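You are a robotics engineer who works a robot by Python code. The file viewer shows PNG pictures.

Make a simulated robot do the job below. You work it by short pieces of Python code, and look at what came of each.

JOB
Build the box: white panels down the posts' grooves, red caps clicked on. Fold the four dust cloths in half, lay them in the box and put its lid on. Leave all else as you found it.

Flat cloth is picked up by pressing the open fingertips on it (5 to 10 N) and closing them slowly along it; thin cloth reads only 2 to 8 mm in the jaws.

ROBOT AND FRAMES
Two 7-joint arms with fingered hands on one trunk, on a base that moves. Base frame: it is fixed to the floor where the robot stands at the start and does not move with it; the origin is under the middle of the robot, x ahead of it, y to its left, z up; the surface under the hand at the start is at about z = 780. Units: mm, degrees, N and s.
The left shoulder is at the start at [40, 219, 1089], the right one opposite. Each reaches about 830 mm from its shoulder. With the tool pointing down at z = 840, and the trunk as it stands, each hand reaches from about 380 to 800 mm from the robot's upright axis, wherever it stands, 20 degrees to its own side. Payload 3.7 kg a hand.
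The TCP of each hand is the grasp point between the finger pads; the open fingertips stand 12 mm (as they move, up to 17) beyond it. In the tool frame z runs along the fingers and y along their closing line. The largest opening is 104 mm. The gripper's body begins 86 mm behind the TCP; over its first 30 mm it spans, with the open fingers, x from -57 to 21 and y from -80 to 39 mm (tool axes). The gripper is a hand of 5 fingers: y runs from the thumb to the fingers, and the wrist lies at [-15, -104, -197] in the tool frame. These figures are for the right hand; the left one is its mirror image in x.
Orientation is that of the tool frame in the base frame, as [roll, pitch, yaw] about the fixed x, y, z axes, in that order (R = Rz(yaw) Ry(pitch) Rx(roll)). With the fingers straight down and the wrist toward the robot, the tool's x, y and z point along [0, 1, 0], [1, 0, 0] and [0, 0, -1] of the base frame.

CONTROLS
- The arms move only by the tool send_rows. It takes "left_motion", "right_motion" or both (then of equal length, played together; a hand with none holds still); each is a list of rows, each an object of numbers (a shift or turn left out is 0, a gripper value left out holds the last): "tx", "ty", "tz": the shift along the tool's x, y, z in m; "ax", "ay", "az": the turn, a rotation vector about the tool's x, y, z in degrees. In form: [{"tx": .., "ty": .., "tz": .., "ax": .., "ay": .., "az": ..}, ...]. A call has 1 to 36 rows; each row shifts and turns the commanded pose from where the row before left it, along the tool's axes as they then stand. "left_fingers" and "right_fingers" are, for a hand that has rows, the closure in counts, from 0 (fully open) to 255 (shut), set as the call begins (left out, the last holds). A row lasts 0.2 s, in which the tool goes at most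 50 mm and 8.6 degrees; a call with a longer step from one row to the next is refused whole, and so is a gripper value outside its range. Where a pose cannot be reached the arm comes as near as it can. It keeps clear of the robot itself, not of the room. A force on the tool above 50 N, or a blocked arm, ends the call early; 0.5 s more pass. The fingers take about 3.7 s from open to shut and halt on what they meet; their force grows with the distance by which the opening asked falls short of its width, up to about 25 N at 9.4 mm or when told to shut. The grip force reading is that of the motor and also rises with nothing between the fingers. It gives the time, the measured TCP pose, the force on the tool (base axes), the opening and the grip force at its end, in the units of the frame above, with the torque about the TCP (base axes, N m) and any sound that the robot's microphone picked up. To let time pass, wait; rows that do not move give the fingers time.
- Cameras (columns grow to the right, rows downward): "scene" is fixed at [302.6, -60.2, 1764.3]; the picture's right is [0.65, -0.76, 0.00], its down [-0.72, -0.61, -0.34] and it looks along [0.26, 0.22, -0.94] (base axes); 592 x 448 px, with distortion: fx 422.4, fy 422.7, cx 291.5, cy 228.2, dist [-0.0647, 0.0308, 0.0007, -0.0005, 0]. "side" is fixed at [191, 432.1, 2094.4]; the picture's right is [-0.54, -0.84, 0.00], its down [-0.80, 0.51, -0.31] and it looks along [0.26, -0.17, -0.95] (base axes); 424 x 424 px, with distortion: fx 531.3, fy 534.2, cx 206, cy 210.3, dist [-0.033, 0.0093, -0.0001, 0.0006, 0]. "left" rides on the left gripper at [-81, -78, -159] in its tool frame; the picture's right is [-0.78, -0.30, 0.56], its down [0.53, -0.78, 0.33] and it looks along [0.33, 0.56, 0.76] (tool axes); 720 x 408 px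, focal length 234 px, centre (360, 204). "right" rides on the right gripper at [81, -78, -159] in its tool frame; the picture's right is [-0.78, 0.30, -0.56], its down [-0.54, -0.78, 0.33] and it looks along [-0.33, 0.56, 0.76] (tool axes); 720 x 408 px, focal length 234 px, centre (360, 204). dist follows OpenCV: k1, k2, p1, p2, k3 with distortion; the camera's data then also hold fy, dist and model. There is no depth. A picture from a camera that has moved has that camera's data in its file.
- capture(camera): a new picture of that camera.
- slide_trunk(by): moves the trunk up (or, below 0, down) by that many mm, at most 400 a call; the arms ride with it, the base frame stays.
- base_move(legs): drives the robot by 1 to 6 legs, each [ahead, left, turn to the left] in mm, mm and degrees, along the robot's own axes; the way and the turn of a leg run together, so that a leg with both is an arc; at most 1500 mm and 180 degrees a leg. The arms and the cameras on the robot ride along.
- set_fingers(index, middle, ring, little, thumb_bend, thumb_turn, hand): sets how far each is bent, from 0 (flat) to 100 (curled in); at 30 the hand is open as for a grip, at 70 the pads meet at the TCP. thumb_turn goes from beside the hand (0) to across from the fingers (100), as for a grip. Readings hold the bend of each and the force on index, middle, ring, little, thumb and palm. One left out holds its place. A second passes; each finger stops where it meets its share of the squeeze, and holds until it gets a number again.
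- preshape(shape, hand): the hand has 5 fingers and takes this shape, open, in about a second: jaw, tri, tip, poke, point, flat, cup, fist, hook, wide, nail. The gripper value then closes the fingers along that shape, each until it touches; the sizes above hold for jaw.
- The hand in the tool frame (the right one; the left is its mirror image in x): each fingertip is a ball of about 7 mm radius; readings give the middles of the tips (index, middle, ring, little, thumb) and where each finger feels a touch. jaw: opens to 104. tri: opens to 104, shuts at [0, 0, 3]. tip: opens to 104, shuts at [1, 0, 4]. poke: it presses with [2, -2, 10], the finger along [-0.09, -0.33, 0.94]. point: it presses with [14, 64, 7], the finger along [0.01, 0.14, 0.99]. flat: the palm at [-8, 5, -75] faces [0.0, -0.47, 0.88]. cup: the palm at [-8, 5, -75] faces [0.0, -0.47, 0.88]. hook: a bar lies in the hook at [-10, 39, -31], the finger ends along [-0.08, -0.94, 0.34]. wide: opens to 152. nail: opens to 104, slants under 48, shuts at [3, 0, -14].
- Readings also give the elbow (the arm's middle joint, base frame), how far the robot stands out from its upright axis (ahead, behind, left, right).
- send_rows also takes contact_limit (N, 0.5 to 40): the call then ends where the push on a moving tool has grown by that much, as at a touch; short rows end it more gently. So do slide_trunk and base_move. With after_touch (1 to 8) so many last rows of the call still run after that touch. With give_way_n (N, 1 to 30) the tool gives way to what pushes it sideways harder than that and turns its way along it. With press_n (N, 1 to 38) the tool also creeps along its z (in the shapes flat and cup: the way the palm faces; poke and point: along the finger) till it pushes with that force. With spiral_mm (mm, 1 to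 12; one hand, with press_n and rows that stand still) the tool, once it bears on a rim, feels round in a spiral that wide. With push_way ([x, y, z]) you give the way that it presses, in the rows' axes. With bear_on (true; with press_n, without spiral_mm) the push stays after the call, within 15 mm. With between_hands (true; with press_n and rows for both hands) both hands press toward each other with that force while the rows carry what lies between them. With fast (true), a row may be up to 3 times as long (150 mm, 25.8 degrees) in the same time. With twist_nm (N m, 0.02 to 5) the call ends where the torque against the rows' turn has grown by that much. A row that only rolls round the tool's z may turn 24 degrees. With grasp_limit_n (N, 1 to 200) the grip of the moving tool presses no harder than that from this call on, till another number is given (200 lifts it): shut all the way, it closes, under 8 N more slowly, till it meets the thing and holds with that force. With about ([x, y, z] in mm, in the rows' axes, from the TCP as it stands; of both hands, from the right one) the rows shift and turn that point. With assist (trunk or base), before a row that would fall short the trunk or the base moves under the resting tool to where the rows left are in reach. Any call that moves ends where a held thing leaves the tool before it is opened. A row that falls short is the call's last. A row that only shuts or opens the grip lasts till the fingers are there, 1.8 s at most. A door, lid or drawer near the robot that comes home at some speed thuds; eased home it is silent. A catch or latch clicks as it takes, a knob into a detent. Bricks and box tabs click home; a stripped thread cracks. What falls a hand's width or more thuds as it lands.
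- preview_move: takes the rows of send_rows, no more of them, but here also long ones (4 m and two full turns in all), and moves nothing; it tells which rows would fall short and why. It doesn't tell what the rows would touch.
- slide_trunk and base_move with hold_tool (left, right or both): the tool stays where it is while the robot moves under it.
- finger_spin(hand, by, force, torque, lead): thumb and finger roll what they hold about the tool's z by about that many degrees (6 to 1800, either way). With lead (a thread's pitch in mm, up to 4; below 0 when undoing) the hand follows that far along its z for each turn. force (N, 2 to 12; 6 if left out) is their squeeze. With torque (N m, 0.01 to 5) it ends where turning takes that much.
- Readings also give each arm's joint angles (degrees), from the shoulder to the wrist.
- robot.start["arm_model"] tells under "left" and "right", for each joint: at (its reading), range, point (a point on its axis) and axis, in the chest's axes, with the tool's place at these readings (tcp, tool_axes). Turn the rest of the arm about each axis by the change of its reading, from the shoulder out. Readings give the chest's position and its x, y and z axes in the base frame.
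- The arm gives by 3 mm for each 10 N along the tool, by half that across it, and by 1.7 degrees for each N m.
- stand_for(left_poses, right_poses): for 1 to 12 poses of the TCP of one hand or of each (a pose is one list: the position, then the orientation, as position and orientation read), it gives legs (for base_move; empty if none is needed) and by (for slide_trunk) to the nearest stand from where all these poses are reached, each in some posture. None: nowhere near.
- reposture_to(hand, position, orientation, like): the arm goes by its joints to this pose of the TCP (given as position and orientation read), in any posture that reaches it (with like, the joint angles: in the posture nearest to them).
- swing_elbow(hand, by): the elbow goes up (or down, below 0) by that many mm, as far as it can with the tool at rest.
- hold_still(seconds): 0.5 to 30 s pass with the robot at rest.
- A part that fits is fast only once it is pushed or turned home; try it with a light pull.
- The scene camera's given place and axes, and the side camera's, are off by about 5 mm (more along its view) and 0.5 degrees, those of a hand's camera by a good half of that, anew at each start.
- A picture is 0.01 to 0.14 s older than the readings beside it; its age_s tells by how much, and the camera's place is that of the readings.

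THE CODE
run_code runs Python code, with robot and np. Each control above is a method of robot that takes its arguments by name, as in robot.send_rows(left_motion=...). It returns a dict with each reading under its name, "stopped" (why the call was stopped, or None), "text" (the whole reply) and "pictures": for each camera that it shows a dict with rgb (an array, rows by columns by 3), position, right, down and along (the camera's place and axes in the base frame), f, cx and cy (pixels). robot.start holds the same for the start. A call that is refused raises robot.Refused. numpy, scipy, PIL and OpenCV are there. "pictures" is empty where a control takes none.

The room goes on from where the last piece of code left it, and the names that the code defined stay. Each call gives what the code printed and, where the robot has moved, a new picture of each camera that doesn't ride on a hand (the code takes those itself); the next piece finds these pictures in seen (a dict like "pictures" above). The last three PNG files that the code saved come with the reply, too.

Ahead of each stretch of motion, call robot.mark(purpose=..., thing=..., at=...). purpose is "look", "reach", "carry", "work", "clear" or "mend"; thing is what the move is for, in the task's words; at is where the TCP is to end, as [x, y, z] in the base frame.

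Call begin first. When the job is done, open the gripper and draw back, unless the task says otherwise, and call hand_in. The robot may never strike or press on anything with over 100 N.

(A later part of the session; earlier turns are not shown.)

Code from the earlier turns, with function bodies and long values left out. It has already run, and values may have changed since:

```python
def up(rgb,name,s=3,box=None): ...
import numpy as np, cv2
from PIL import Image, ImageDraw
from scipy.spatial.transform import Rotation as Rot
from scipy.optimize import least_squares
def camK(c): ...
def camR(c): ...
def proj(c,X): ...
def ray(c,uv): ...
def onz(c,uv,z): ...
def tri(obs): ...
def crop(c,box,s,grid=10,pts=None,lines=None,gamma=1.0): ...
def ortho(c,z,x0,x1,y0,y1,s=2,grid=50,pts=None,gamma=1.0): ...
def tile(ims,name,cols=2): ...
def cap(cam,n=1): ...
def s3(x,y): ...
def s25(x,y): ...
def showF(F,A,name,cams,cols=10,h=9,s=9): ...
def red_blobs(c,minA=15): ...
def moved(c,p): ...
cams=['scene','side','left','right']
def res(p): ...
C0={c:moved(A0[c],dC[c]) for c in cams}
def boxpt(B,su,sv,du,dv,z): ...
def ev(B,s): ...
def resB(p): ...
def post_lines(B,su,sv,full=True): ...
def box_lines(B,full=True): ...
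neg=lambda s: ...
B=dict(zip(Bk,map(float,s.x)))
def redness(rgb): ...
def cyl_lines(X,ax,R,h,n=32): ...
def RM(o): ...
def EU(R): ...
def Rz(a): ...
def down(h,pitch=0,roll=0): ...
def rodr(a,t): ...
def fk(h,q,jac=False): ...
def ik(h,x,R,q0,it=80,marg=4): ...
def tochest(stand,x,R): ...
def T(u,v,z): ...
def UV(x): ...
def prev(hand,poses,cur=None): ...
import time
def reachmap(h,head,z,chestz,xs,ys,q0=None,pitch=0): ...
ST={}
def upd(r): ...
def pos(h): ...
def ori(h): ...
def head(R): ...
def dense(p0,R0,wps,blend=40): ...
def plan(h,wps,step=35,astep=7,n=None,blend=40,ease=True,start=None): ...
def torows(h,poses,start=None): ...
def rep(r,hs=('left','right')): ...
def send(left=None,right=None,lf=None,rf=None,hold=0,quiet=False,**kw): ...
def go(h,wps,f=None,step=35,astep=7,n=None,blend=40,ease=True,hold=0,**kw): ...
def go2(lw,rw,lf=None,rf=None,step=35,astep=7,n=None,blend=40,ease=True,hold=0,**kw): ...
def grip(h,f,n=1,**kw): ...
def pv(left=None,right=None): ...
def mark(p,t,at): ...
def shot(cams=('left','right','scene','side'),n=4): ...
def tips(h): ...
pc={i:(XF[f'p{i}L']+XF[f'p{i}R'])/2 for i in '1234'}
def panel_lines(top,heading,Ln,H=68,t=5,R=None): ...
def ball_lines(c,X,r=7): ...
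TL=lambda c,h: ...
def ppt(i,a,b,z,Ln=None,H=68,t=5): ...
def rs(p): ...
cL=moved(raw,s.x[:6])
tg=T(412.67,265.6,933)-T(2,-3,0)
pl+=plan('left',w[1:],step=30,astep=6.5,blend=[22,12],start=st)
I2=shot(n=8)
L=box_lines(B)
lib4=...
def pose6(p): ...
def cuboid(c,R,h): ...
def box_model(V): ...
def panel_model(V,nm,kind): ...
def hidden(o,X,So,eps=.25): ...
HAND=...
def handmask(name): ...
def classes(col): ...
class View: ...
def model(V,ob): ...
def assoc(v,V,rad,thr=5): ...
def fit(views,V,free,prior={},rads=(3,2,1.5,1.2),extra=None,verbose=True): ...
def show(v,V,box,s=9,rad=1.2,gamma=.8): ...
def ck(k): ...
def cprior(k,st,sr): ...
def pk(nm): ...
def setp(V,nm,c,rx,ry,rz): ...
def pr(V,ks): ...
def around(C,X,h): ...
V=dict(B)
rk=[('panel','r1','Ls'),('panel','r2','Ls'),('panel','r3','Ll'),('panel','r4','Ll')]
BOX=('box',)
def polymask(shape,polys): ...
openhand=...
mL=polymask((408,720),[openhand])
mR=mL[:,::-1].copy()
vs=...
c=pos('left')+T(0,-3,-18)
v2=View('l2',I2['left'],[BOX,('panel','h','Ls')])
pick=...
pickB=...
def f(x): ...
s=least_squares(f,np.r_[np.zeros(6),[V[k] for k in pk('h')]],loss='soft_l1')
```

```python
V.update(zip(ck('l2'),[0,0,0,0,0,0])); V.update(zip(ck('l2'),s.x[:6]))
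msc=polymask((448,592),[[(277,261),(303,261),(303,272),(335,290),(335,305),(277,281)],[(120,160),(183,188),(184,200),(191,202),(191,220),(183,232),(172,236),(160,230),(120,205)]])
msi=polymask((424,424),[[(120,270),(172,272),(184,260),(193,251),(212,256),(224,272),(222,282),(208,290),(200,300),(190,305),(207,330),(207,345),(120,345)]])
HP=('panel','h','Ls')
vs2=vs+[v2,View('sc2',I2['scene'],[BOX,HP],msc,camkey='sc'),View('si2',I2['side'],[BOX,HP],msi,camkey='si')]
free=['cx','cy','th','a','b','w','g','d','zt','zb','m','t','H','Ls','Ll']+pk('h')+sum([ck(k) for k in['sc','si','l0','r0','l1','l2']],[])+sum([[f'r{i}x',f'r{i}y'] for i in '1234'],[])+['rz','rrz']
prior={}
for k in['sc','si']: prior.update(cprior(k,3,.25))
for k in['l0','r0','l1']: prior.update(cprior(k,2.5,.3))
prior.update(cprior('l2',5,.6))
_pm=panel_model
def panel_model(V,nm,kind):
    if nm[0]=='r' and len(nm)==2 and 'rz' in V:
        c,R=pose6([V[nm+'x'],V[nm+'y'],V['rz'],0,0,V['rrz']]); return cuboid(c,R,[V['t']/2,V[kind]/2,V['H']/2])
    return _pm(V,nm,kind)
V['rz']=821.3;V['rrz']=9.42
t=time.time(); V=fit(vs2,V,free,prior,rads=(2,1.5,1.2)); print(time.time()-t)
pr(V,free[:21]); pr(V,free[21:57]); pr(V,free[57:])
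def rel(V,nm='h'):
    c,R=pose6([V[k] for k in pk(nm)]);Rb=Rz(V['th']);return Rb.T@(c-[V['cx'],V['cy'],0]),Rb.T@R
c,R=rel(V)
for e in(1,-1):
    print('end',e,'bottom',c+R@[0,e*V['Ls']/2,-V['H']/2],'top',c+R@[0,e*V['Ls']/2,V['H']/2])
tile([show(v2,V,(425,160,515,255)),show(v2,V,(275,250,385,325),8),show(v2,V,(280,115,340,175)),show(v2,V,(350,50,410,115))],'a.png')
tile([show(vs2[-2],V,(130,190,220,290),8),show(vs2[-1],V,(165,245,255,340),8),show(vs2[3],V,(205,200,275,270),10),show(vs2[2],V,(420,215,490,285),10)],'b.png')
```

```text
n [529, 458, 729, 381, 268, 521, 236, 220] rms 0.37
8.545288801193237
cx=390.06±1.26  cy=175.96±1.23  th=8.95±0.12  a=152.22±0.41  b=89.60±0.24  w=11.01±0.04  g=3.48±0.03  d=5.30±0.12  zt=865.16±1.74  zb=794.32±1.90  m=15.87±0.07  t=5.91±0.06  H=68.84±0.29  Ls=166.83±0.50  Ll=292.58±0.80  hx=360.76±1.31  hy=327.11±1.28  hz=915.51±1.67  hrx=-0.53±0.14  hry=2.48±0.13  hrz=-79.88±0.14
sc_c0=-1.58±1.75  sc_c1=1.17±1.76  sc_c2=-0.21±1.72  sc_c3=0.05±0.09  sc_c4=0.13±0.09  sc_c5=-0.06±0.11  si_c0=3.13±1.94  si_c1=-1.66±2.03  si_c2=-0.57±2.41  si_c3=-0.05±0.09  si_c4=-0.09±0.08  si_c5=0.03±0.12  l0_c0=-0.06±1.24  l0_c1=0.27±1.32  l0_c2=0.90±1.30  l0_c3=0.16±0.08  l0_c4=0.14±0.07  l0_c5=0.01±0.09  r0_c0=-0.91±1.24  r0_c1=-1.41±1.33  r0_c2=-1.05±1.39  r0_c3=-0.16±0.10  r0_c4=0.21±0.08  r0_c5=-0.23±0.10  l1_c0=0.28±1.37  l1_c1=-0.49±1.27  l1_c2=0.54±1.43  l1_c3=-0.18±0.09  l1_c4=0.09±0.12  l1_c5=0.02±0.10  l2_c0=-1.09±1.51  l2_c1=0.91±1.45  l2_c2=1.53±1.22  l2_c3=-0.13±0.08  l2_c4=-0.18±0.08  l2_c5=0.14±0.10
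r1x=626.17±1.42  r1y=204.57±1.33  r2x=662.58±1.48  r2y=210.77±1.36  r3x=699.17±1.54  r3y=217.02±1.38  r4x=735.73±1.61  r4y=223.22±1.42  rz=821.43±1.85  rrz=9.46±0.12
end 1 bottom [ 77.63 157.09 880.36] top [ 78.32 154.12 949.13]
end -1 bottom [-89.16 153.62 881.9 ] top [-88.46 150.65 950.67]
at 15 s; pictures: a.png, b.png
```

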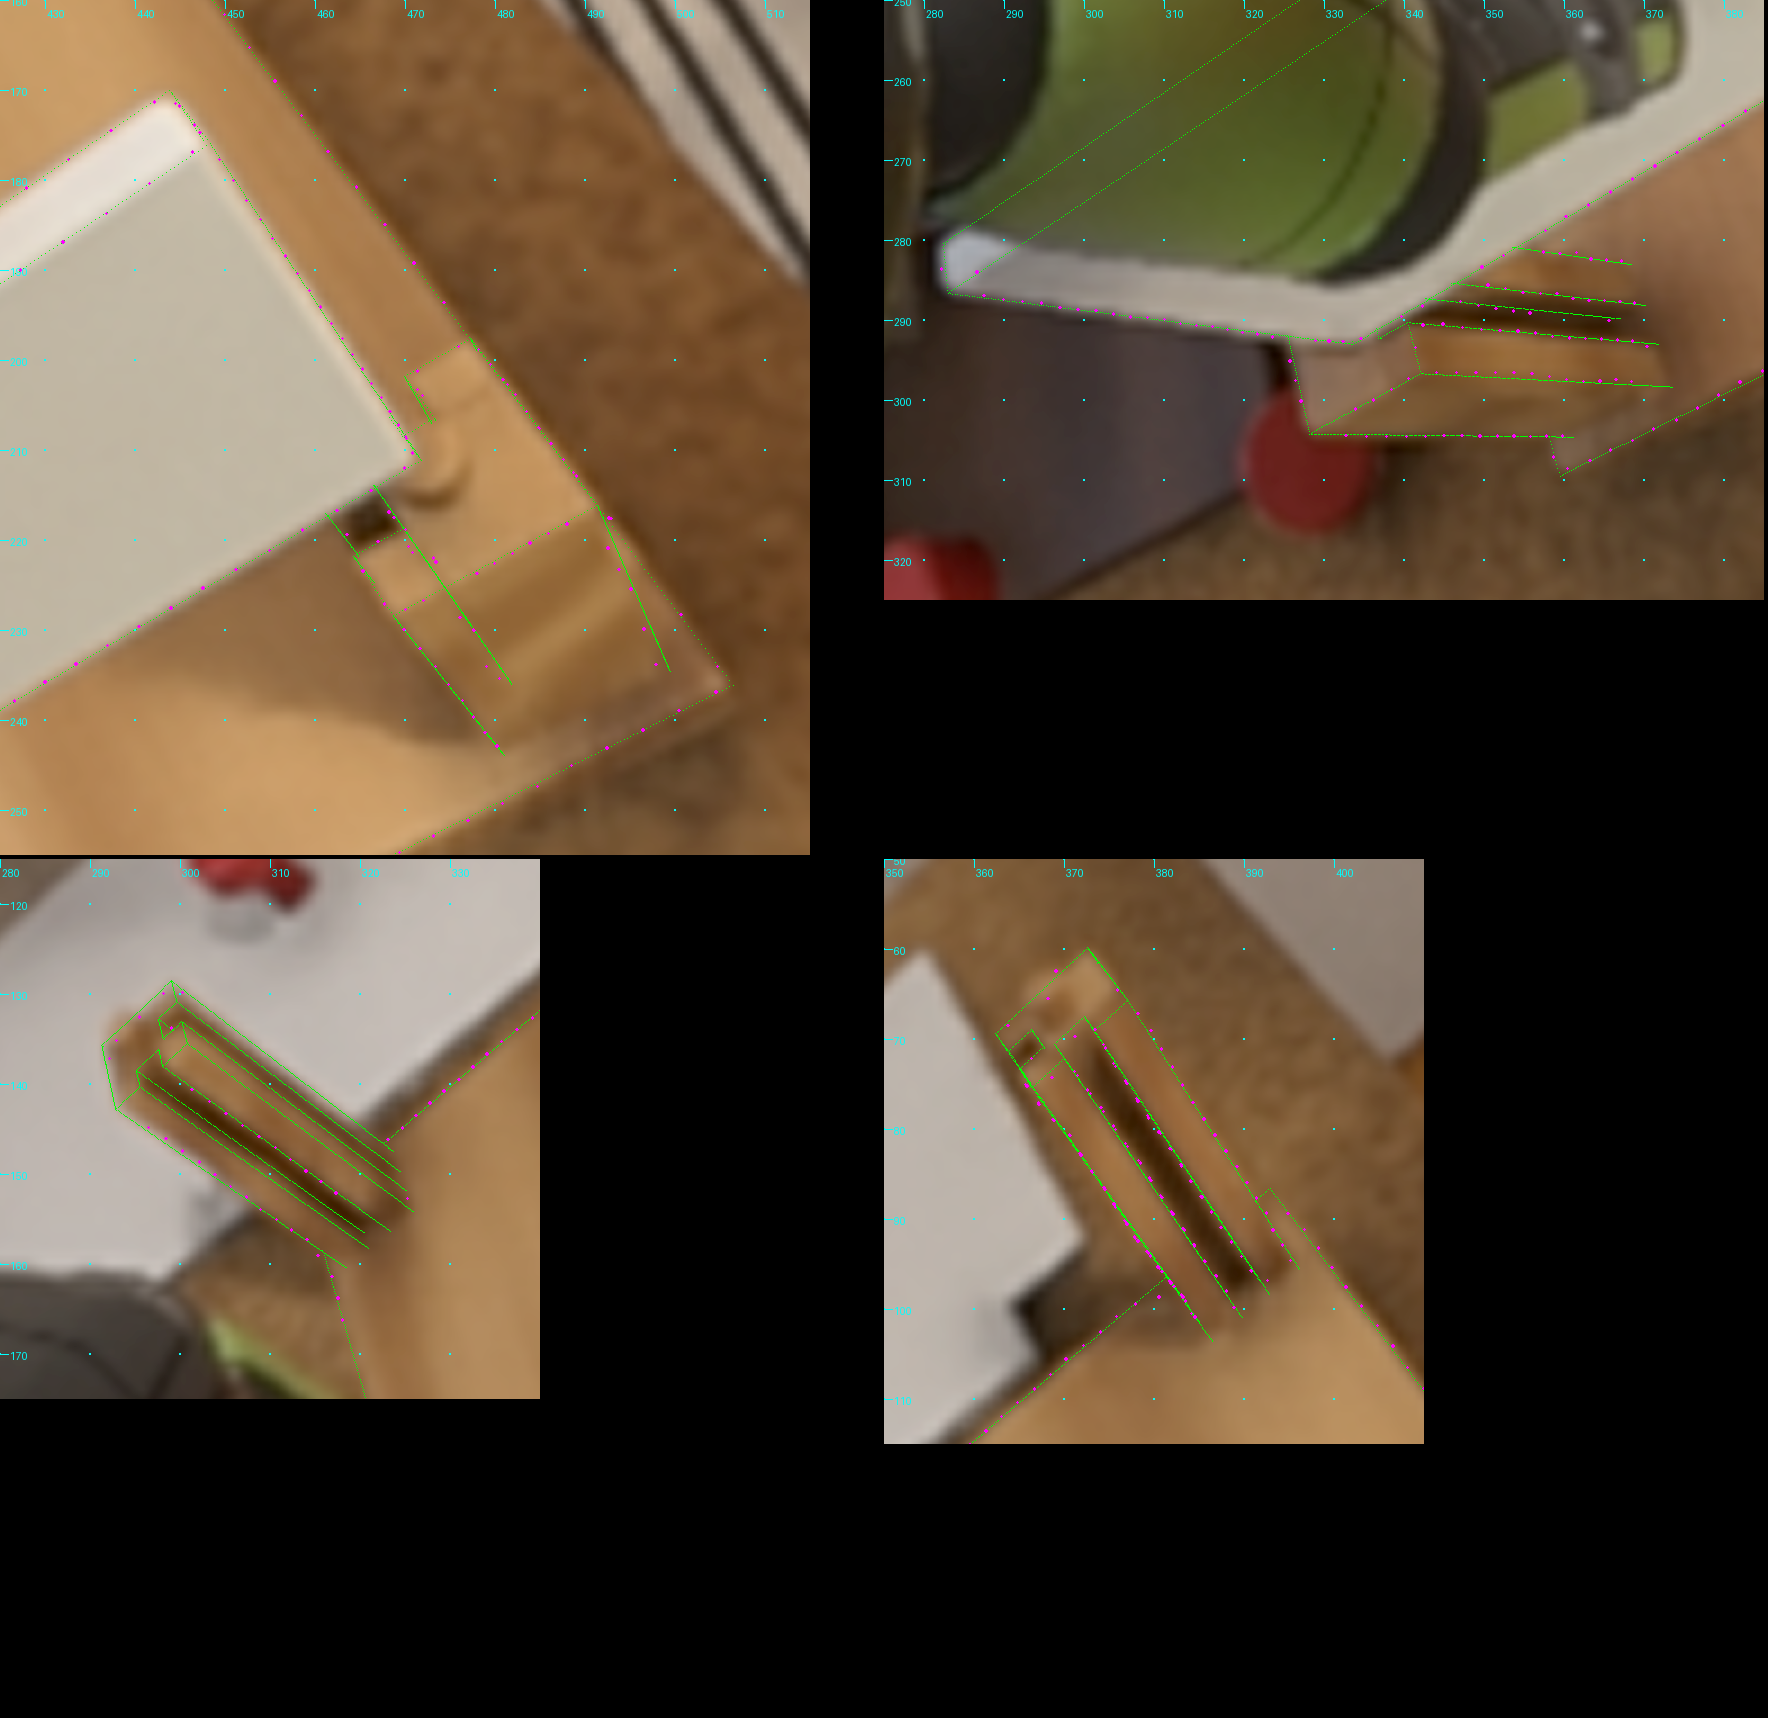

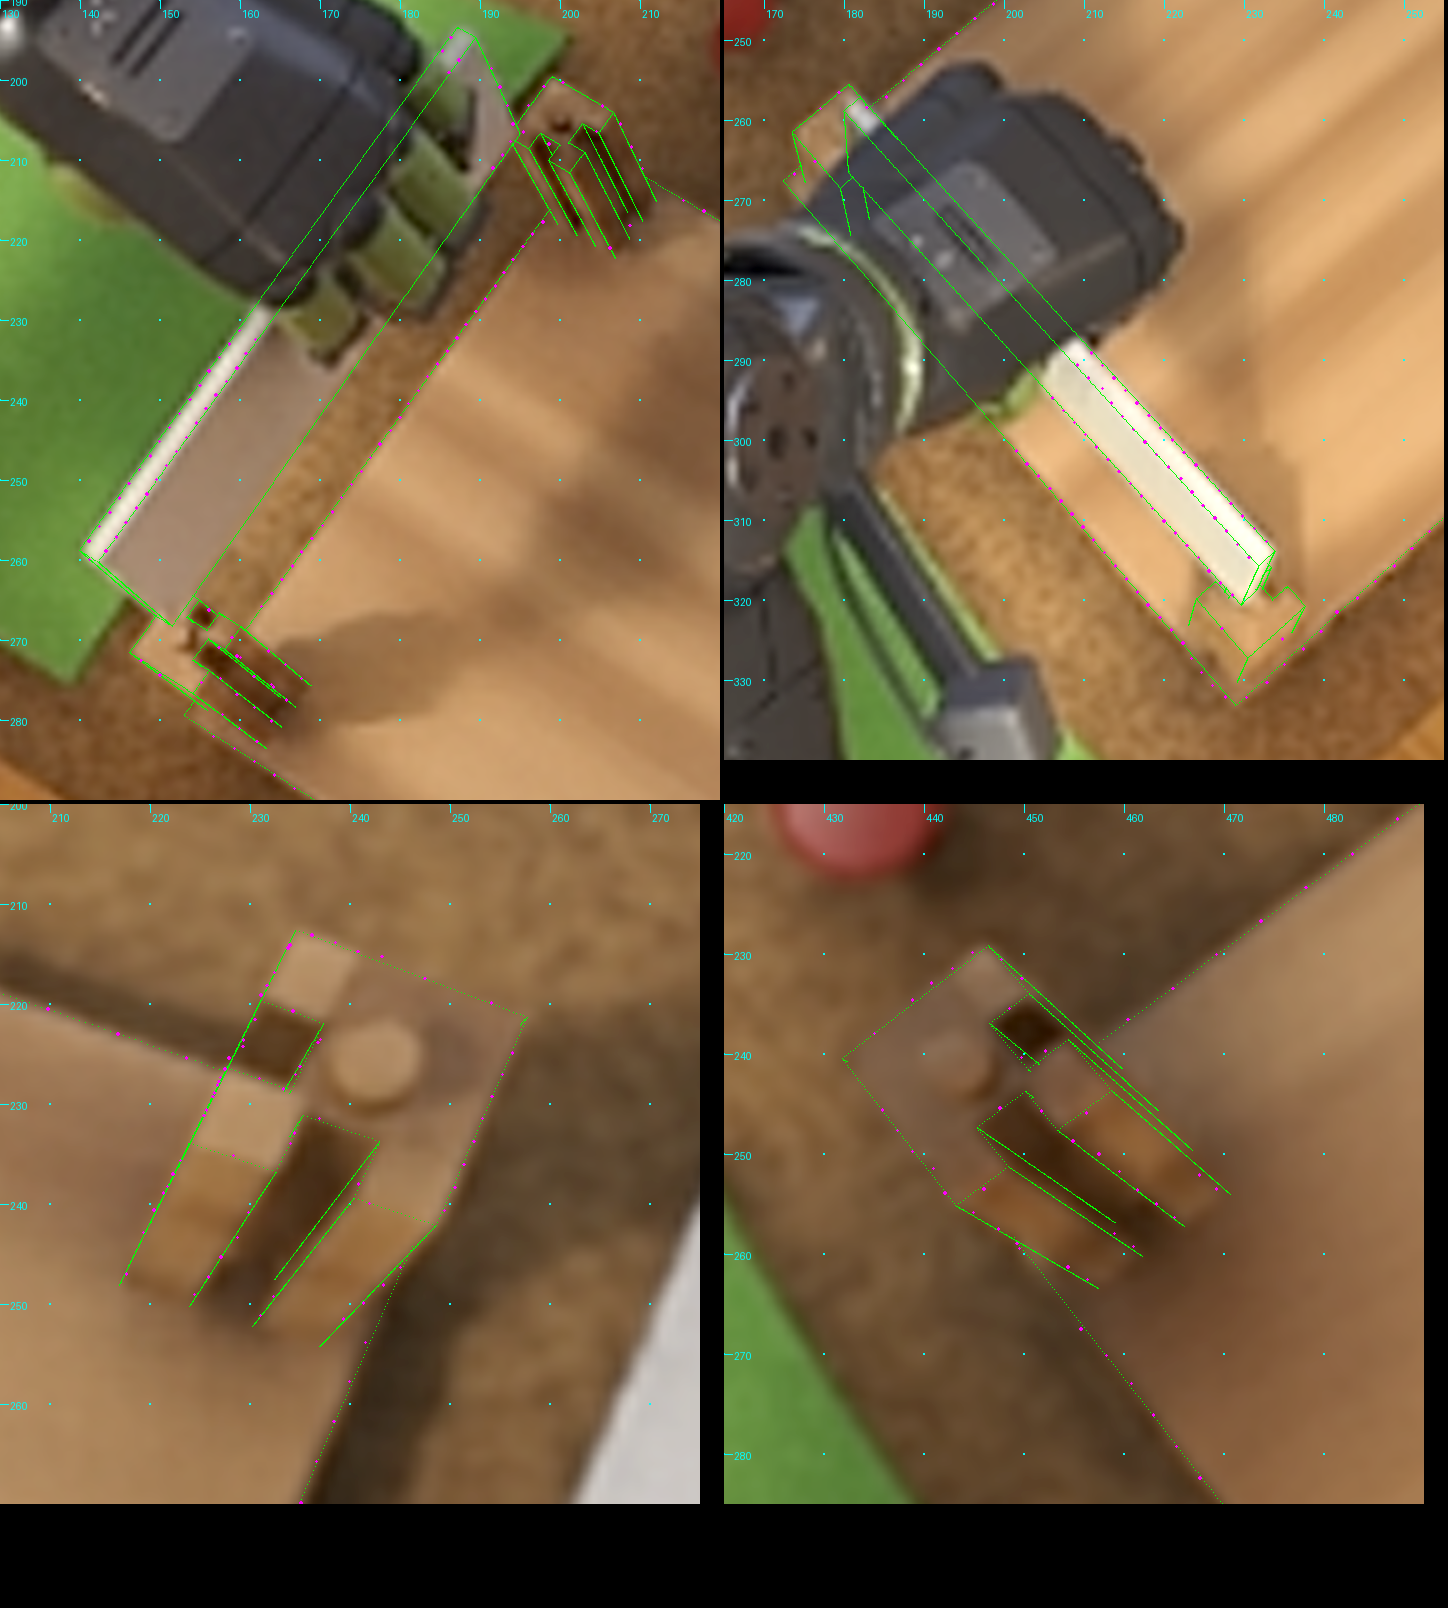

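```python
lib5=r'''
def robot_mask(C,hands=('left','right')):
    m=np.zeros(C['rgb'].shape[:2],np.uint8)
    def hull(X):
        X=np.array(X); dep=(X-C['position'])@camR(C)[2]
        if dep.min()<25: X=X[dep>=25]
        if len(X)<3: return
        Y=(X-C['position'])@camR(C).T; ang=np.hypot(Y[:,0],Y[:,1])/Y[:,2]
        CC=dict(C); 
        if ang.max()>1.1: CC.pop('dist',None)
        p=np.clip(proj(CC,X),-3000,3000); cv2.fillConvexPoly(m,cv2.convexHull(p.astype(np.int32)),1)
    sph=np.array([[x,y,z] for x in(-1,0,1) for y in(-1,0,1) for z in(-1,0,1) if(x,y,z)!=(0,0,0)],float);sph/=np.linalg.norm(sph,axis=1)[:,None]
    def caps(a,b,r,r2=None): hull(np.r_[a+r*sph,b+(r2 or r)*sph])
    for h in hands:
        if C.get('name')==h: continue
        p,R=pos(h),ori(h);mx=np.array([-1 if h=='left' else 1,1,1]);W=lambda X:p+(np.array(X,float)*mx)@R.T
        hull(W([[x,y,z] for x in(-58,26) for y,z in[(45,-60),(20,-45),(-55,-90),(-70,-140),(-20,-150),(20,-100)]]))
        tp=tips(h)
        for k,x in enumerate((12,-10,-30,-48)):
            kn=W([x,28,-58]);mid=(kn+tp[k])/2+R[:,1]*16; caps(kn,mid,13);caps(mid,tp[k],13,10)
        caps(W([3,-35,-70]),tp[4],22,12)
        wr=W([-15,-104,-197]);caps(W([-15,-50,-125]),wr,44,60);caps(W([81,-82,-165]),W([81,-82,-165]),30);caps(W([81,-82,-165]),W([0,-75,-160]),16)
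        el=np.array(ST[h+'_elbow']);caps(wr,el,52,62)
        ch=np.array(ST['chest position']);ax=np.array(ST['chest axes']);caps(el,ch+38*ax[0]-mx[0]*219*ax[1],62,75)
    if C.get('name') in('left','right'): m|=handmask(C['name'])
    return m
def views_now(objs,cams_,n=6,key='n'):
    I=shot(cams_,n);o=[]
    for c in cams_:
        k={'scene':'sc','side':'si'}.get(c,key+c[0]); v=View(c,I[c],objs,camkey=k); v.mask=robot_mask(v.C(V)); o.append(v)
    return o
def panel_pose(V,nm='h'): return pose6([V[k] for k in pk(nm)])
def set_pose(V,nm,c,R):
    e=Rot.from_matrix(R).as_euler('xyz',degrees=True); setp(V,nm,c,*e)
HELD={}
def remember(h,nm='h'):
    c,R=panel_pose(V,nm); HELD[h]=(ori(h).T@(c-pos(h)),ori(h).T@R)
def predict(h,nm='h'):
    a,Q=HELD[h]; set_pose(V,nm,pos(h)+ori(h)@a,ori(h)@Q)
def report(kind,nm='h'):
    c,R=rel(V,nm)
    for e in(1,-1): print('  end',e,'bottom',c+R@[0,e*V[kind]/2,-V['H']/2],'top',c+R@[0,e*V[kind]/2,V['H']/2])
    print('  centre',c,'rx,ry,rz',Rot.from_matrix(R).as_euler('xyz',degrees=True),f" a={V['a']:.2f} b={V['b']:.2f} zt={V['zt']:.2f} zb={V['zb']:.2f}")
def measure(h,kind,cams_=None,others=(),rads=(2.5,1.8,1.2),boxfree=True,nm='h',pred=True):
    global V,VW
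    if pred: predict(h,nm)
    cams_=cams_ or (h,'scene','side')
    VW=views_now([BOX,('panel',nm,kind)]+list(others),cams_)
    free=pk(nm)+(['cx','cy','th'] if boxfree else []);prior={}
    for v in VW:
        if v.key in('left','right'): free+=ck(v.camkey);prior.update(cprior(v.camkey,5,.6))
    V=fit(VW,V,free,prior,rads); remember(h,nm); pr(V,['cx','cy','th']+free[(9 if boxfree else 6):]); report(kind,nm)
def hand_for(h,cb,Rb):
    """TCP pose that puts the held thing at box-frame pose (cb,Rb)"""
    Rw=Rz(V['th'])@Rb;cw=Rz(V['th'])@np.array(cb,float)+[V['cx'],V['cy'],0];a,Q=HELD[h];Rh=Rw@Q.T
    return cw-Rh@a,Rh
def ends(v,kind,h=30,s=10,nm='h'):
    c,R=panel_pose(V,nm); return [show(v,V,around(v.C(V),c+R@[0,e*V[kind]/2,-V['H']/2],h),s) for e in(1,-1)]
'''
open('lib5.py','w').write(lib5); exec(lib5)
V0=dict(V)
V.update(zip(ck('nl'),[V[k] for k in ck('l2')])); V.update(zip(ck('nr'),[V[k] for k in ck('r0')]))
remember('left')
tg=hand_for('left',[0,V['a'],V['zt']+3.5+V['H']/2],Rz(-90)); print(tg[0]-pos('left'))
r=go('left',[tg],step=5,astep=1.2)
measure('left','Ls')
tile(ends(VW[0],'Ls')+[Image.fromarray((v.img*(1-.5*v.mask[...,None])).astype(np.uint8)) for v in VW[1:]],'a.png')
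```

```text
[  5.36  -0.08 -12.5 ]
t=16.5 left p=[369.3 329.2 921.4] uv=[416.25 267.38] head=-82.12 z=[0.012, -0.039, -0.999] F=[0.1, 0.0, -0.4] M=[0.01, 0.02, 0.0] w=0.7 gf=23.1 ff=[14.8, 8.5, 0.0, 0.0, 23.2, 0.0] q=[26.2, 69.1, -6.1, 107.2, 110.7, -93.2, -53.2]
  > left_touch: [[-6.1, 4.3, 3.2], [11.5, 3.1, 4.4], -, -, [-0.1, -1.6, 3.1]]
  > left joints allow a turn about the tool's z of: [140.0, -210.0]
n [551, 196, 206] rms 0.39
cx=390.07±0.09  cy=175.91±0.10  th=8.97±0.04  nl_c0=-1.36±0.33  nl_c1=0.96±0.26  nl_c2=1.67±0.16  nl_c3=-0.13±0.04  nl_c4=-0.17±0.06  nl_c5=0.09±0.05
  end 1 bottom [ 84.05 152.16 868.13] top [ 84.1  151.89 936.96]
  end -1 bottom [-82.77 151.73 868.24] top [-82.73 151.47 937.07]
  centre [  0.66 151.81 902.6 ] rx,ry,rz [ -0.04   0.22 -89.86]  a=152.22 b=89.60 zt=865.16 zb=794.32
at 17 s; pictures: scene, side, a.png
```

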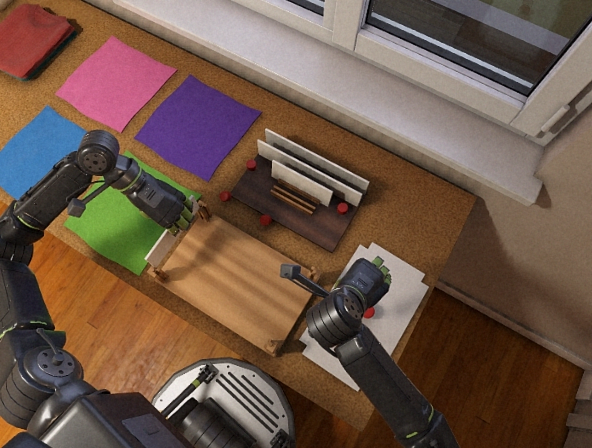

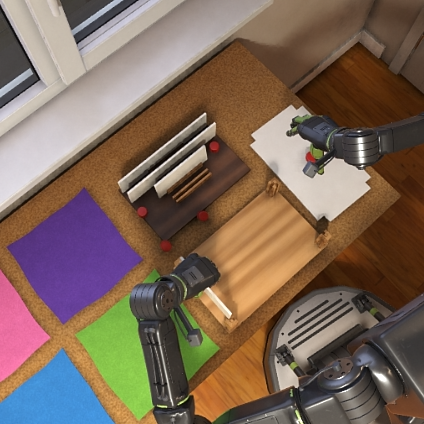

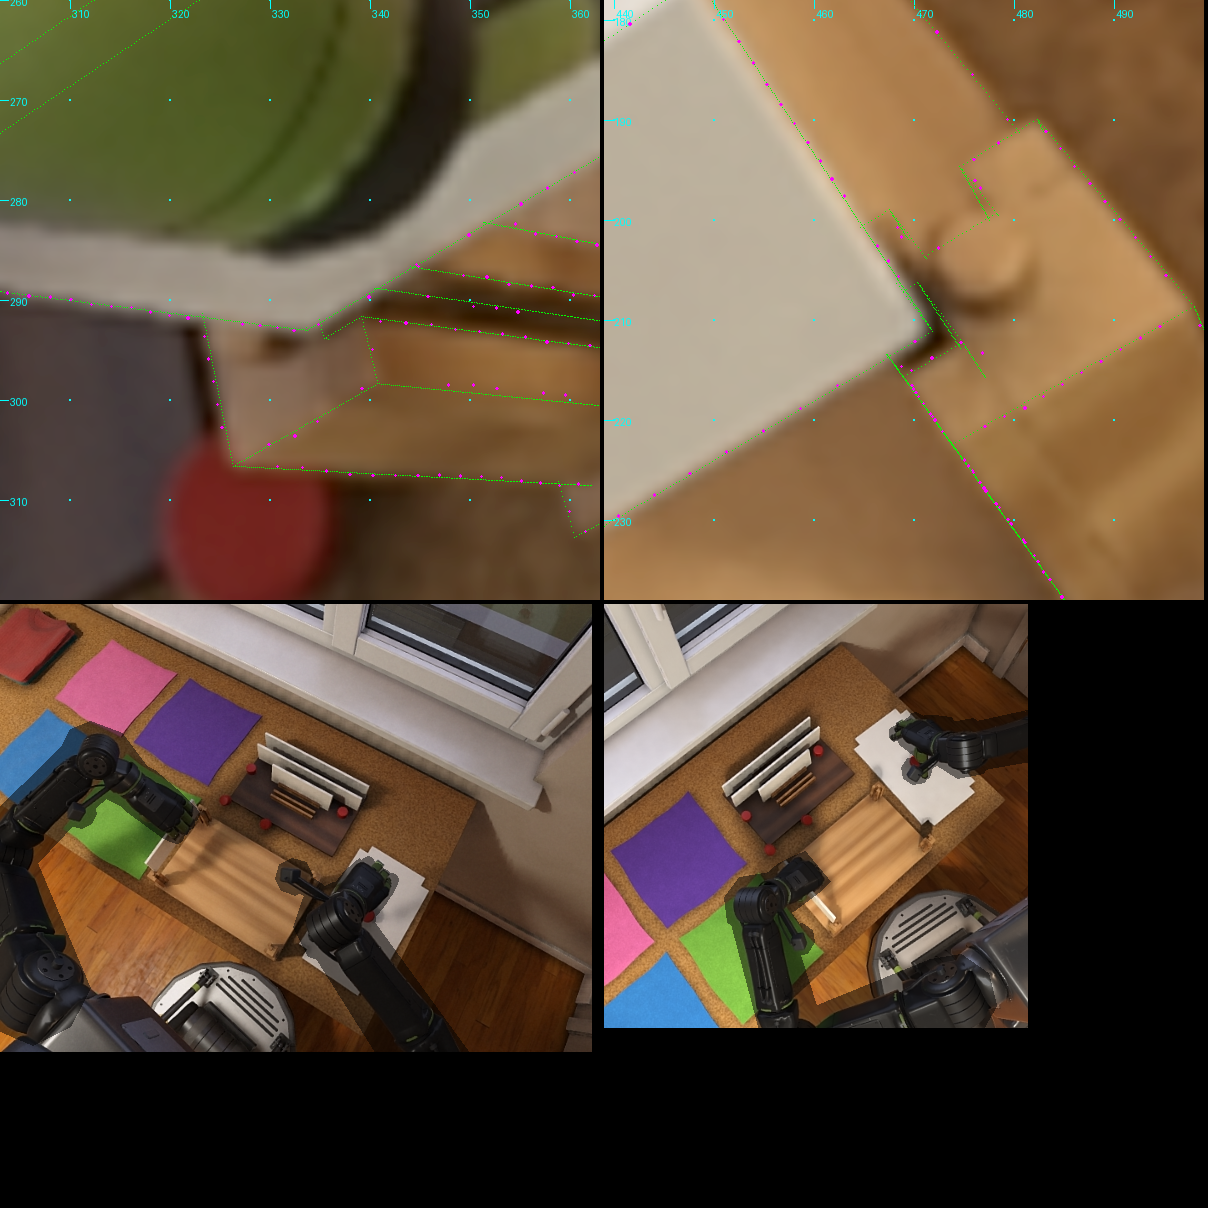

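```python
mark('work','first short white panel down the left grooves',pos('left')-[0,0,73])
H2=V['H']/2
a=hand_for('left',[0,V['a'],V['zt']+2.2+H2],Rz(-90)); b=hand_for('left',[0,V['a'],V['zt']-10+H2],Rz(-90))
pl=[a,a]+plan('left',[b],step=2.5,ease=False,start=a)
r=send(pl,contact_limit=3)
measure('left','Ls')
tile(ends(VW[0],'Ls'),'a.png')
```

```text
t=18.2 left p=[368.4 329.4 908. ] uv=[415.39 267.71] head=-82.42 z=[0.015, -0.044, -0.999] F=[0.0, 0.2, -0.4] M=[-0.03, 0.0, 0.0] w=0.7 gf=23.2 ff=[14.6, 8.6, 0.0, 0.0, 23.2, 0.0] q=[22.9, 69.0, -5.1, 107.4, 110.2, -91.7, -55.2]
  > left_touch: [[-6.0, 4.0, 4.3], [12.2, 3.1, 4.2], -, -, [-0.8, -2.4, 2.9]]
  > left joints allow a turn about the tool's z of: [140.0, -210.0]
n [548, 184, 208] rms 0.4
cx=390.05±0.09  cy=175.94±0.11  th=8.97±0.04  nl_c0=-1.54±0.31  nl_c1=0.83±0.24  nl_c2=1.50±0.15  nl_c3=-0.15±0.04  nl_c4=-0.17±0.05  nl_c5=0.08±0.05
  end 1 bottom [ 83.34 151.93 855.34] top [ 83.17 152.   924.17]
  end -1 bottom [-83.48 152.2  854.92] top [-83.66 152.26 923.75]
  centre [ -0.16 152.1  889.54] rx,ry,rz [  0.14  -0.06 -90.09]  a=152.22 b=89.60 zt=865.16 zb=794.32
at 18 s; pictures: scene, side, a.png
```

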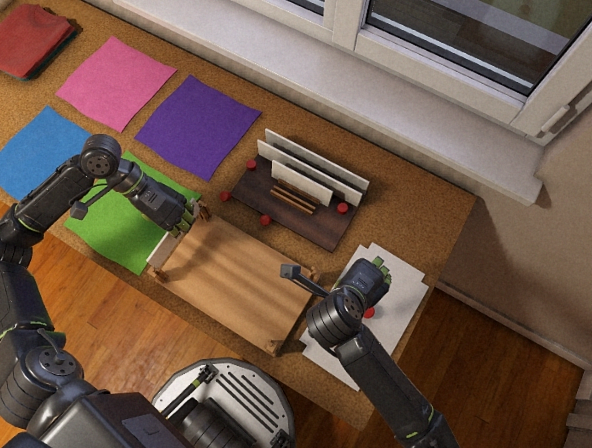

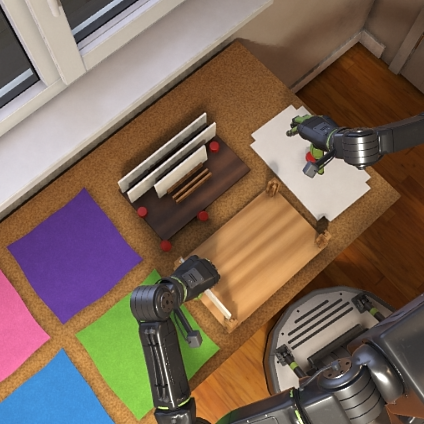

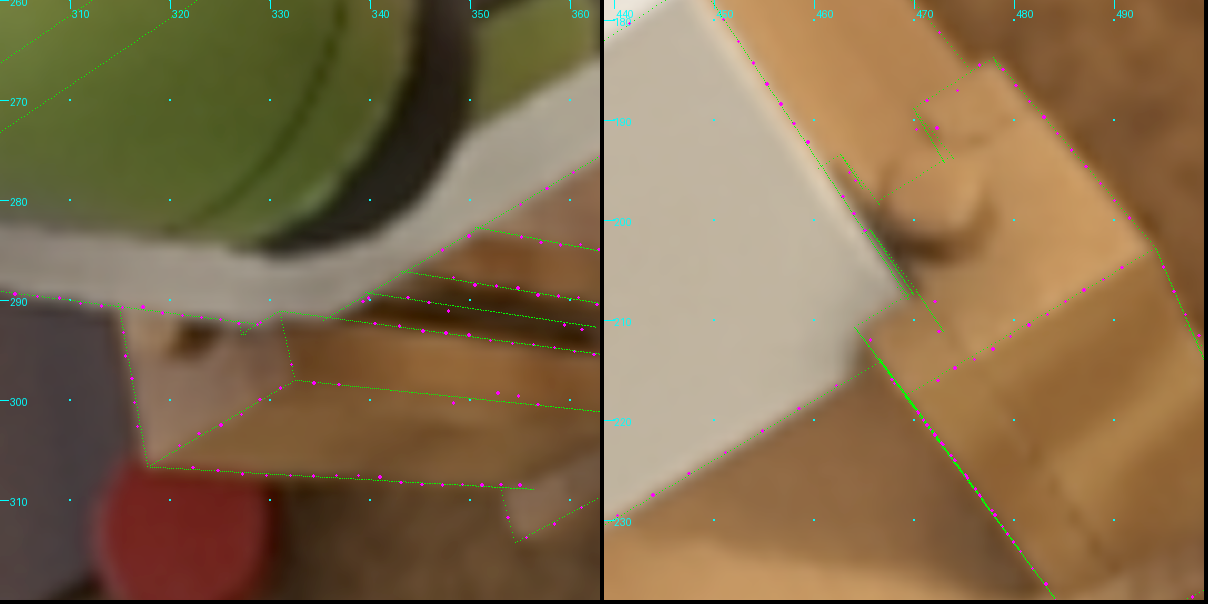

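```python
b=hand_for('left',[0,V['a'],V['zb']-3+H2],Rz(-90))
r=go('left',[b],step=5,ease=False,contact_limit=5)
measure('left','Ls')
tile(ends(VW[0],'Ls',40,8),'a.png')
```

```text
STOPPED: stopped in row 13 (left hand): the force on the tool changed by as much as was asked; the commanded pose now lies on the row's line, as far along as the tool got
t=21.6 left p=[369.3 329.7 848.2] uv=[416.33 267.87] head=-82.43 z=[0.016, -0.044, -0.999] F=[-0.1, 0.3, 2.0] M=[0.02, 0.03, -0.01] w=0.7 gf=23.5 ff=[14.9, 8.6, 0.0, 0.0, 23.9, 0.0] q=[13.8, 66.8, -4.8, 106.4, 105.6, -86.3, -61.3]
  > left_touch: [[-5.8, 4.0, 3.7], [11.4, 3.3, 4.2], -, -, [-1.6, -2.0, 3.4]]
  > left joints allow a turn about the tool's z of: [140.0, -130.0]
  > stopped in row 13 (left hand): the force on the tool changed by as much as was asked; the commanded pose now lies on the row's line, as far along as the tool got
n [605, 164, 208] rms 0.45
cx=390.06±0.09  cy=175.90±0.12  th=8.97±0.04  nl_c0=-1.41±0.22  nl_c1=-0.32±0.21  nl_c2=1.88±0.15  nl_c3=-0.43±0.04  nl_c4=-0.15±0.04  nl_c5=0.23±0.05
  end 1 bottom [ 84.05 152.31 795.55] top [ 84.   152.11 864.39]
  end -1 bottom [-82.77 151.95 795.42] top [-82.83 151.75 864.25]
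  centre [  0.61 152.03 829.9 ] rx,ry,rz [  0.05   0.17 -89.88]  a=152.22 b=89.60 zt=865.16 zb=794.32
at 22 s; pictures: scene, side, a.png
```

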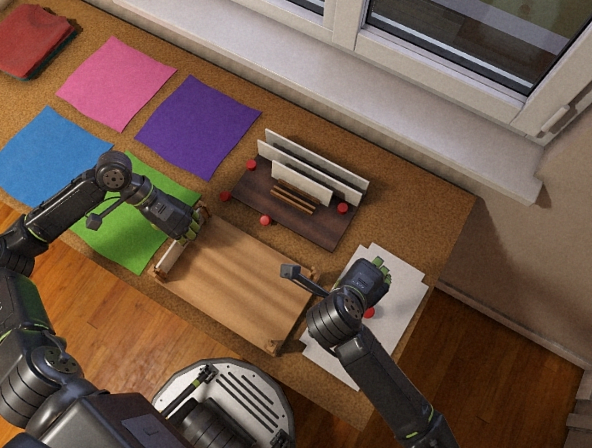

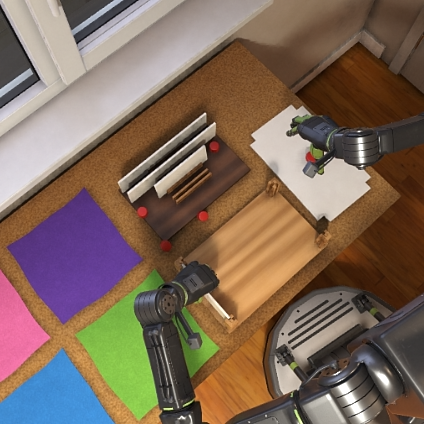

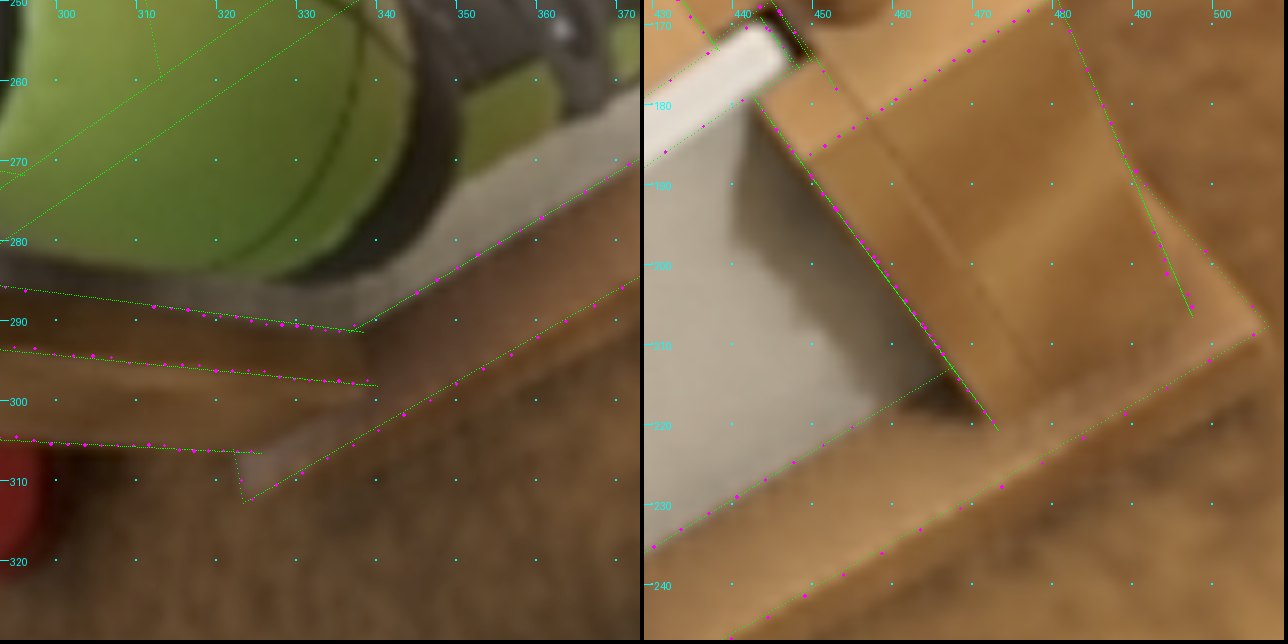

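```python
V['zb0']=V['zb']; ZB=795.5
setp(V,'wl',[V['hx'],V['hy'],V['hz']],V['hrx'],V['hry'],V['hrz'])
print(HELD['left'][0])
p=pos('left')
mark('clear','first short white panel',p+[0,0,50])
r=grip('left',200,quiet=True); print(ST['left_width'],ST['left_finger forces'],ST['left_force'])
offL=T(2.6,-4.5,0.3)
hov=T(692.5,105,884)-offL
lw=[(p+[0,0,62],None),(hov+[-25,12,25],down(9.42)),(hov,None)]
rw=[(T(455,-300,965),down(40))]
n=len(plan('left',lw,step=35,astep=7,blend=[25,15])); print(n)
lp=plan('left',lw,step=35,astep=7,blend=[25,15]); rp=plan('right',rw,n=n)
pv(lp,rp)
```

```text
[-2.99  2.37 18.39]
22.4 [0.0, 0.1, 0.0, 0.0, 0.1, 0.1] [0.1, 0.0, 0.0]
18
right hand would fall short: row 18 (row 18: joint 7 at its end (1 is at the shoulder); short by 4.0 mm and 2.0 degrees; another posture of the arm reaches the last pose; with assist the robot looks for a place from which the rows are in reach)
at 23 s; pictures: scene, side
```

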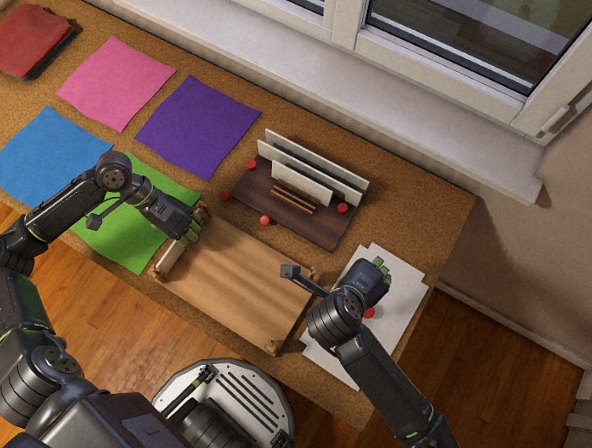

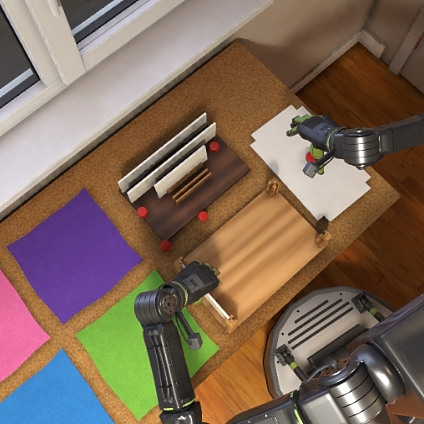

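```python
rp=plan('right',[(T(470,-300,960),down(15))],n=n)
pv(lp,rp)
mark('reach','second short white panel',T(688,105,846))
r=send(lp,rp,lf=212)
set_pose(V,'p2',T(691.5,105,821.4),Rz(9.46)@Rot.from_euler('y',4.5,degrees=True).as_matrix())
def measure_rack(h,nm,kind,others,cams_=None,rads=(4,2.5,1.5,1.2)):
    global V,VW
    VW=views_now([BOX,('panel',nm,kind)]+list(others),cams_ or (h,'scene','side'))
    free=pk(nm)+ck('n'+h[0]); V=fit(VW,V,free,cprior('n'+h[0],5,.6),rads); pr(V,free)
    c,R=panel_pose(V,nm); print('top centre UV',UV(c+R@[0,0,V['H']/2]),'bottom',UV(c-R@[0,0,V['H']/2]))
    C=VW[0].C(V); print('cam true-told UV',UV(C['position']-VW[0].cam['position']))
V.update(zip(ck('nl'),[0,0,-1.4,.3,-.1,0]))
measure_rack('left','p2','Ls',[('panel','r3','Ll'),('panel','r4','Ll')])
im=show(VW[0],V,(300,80,510,310),6); im.save('a.png')
```

```text
every row is in reach
t=28.1 left p=[664.4 216.  883.5] uv=[690.01 109.41] head=9.60 z=[-0.0, 0.002, -1.0] F=[0.0, 0.1, -0.2] M=[-0.02, -0.01, 0.0] w=19.1 gf=0.0 ff=[0.1, 0.1, 0.0, 0.1, 0.0, 0.0] q=[64.0, 23.7, -41.2, 72.3, 30.0, -84.4, 35.5]
t=28.1 right p=[ 510.1 -223.7  961.5] uv=[ 468.83 -300.74] head=14.90 z=[-0.003, 0.003, -1.0] F=[0.1, 0.0, 0.0] M=[0.0, 0.03, 0.0] w=103.6 gf=0.1 ff=[0.0, 0.0, 0.0, 0.0, 0.1, 0.0] q=[80.9, 56.8, -64.7, 110.6, -110.7, 78.5, -143.2]
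  > left joints allow a turn about the tool's z of: [70.0, -70.0]
  > right joints allow a turn about the tool's z of: [330.0, -20.0]
n [185, 256, 247] rms 0.41
p2x=668.40±1.04  p2y=213.95±0.63  p2z=820.78±2.77  p2rx=4.33±0.98  p2ry=2.52±0.27  p2rz=11.42±0.54  nl_c0=0.88±1.05  nl_c1=-1.55±0.77  nl_c2=-1.40±0.31  nl_c3=0.22±0.16  nl_c4=-0.11±0.19  nl_c5=-0.03±0.10
top centre UV [695.26 104.23 855.07] bottom [692.02 109.29 786.5 ]
cam true-told UV [ 0.18 -1.97  1.09]
at 28 s; pictures: scene, side, a.png
```

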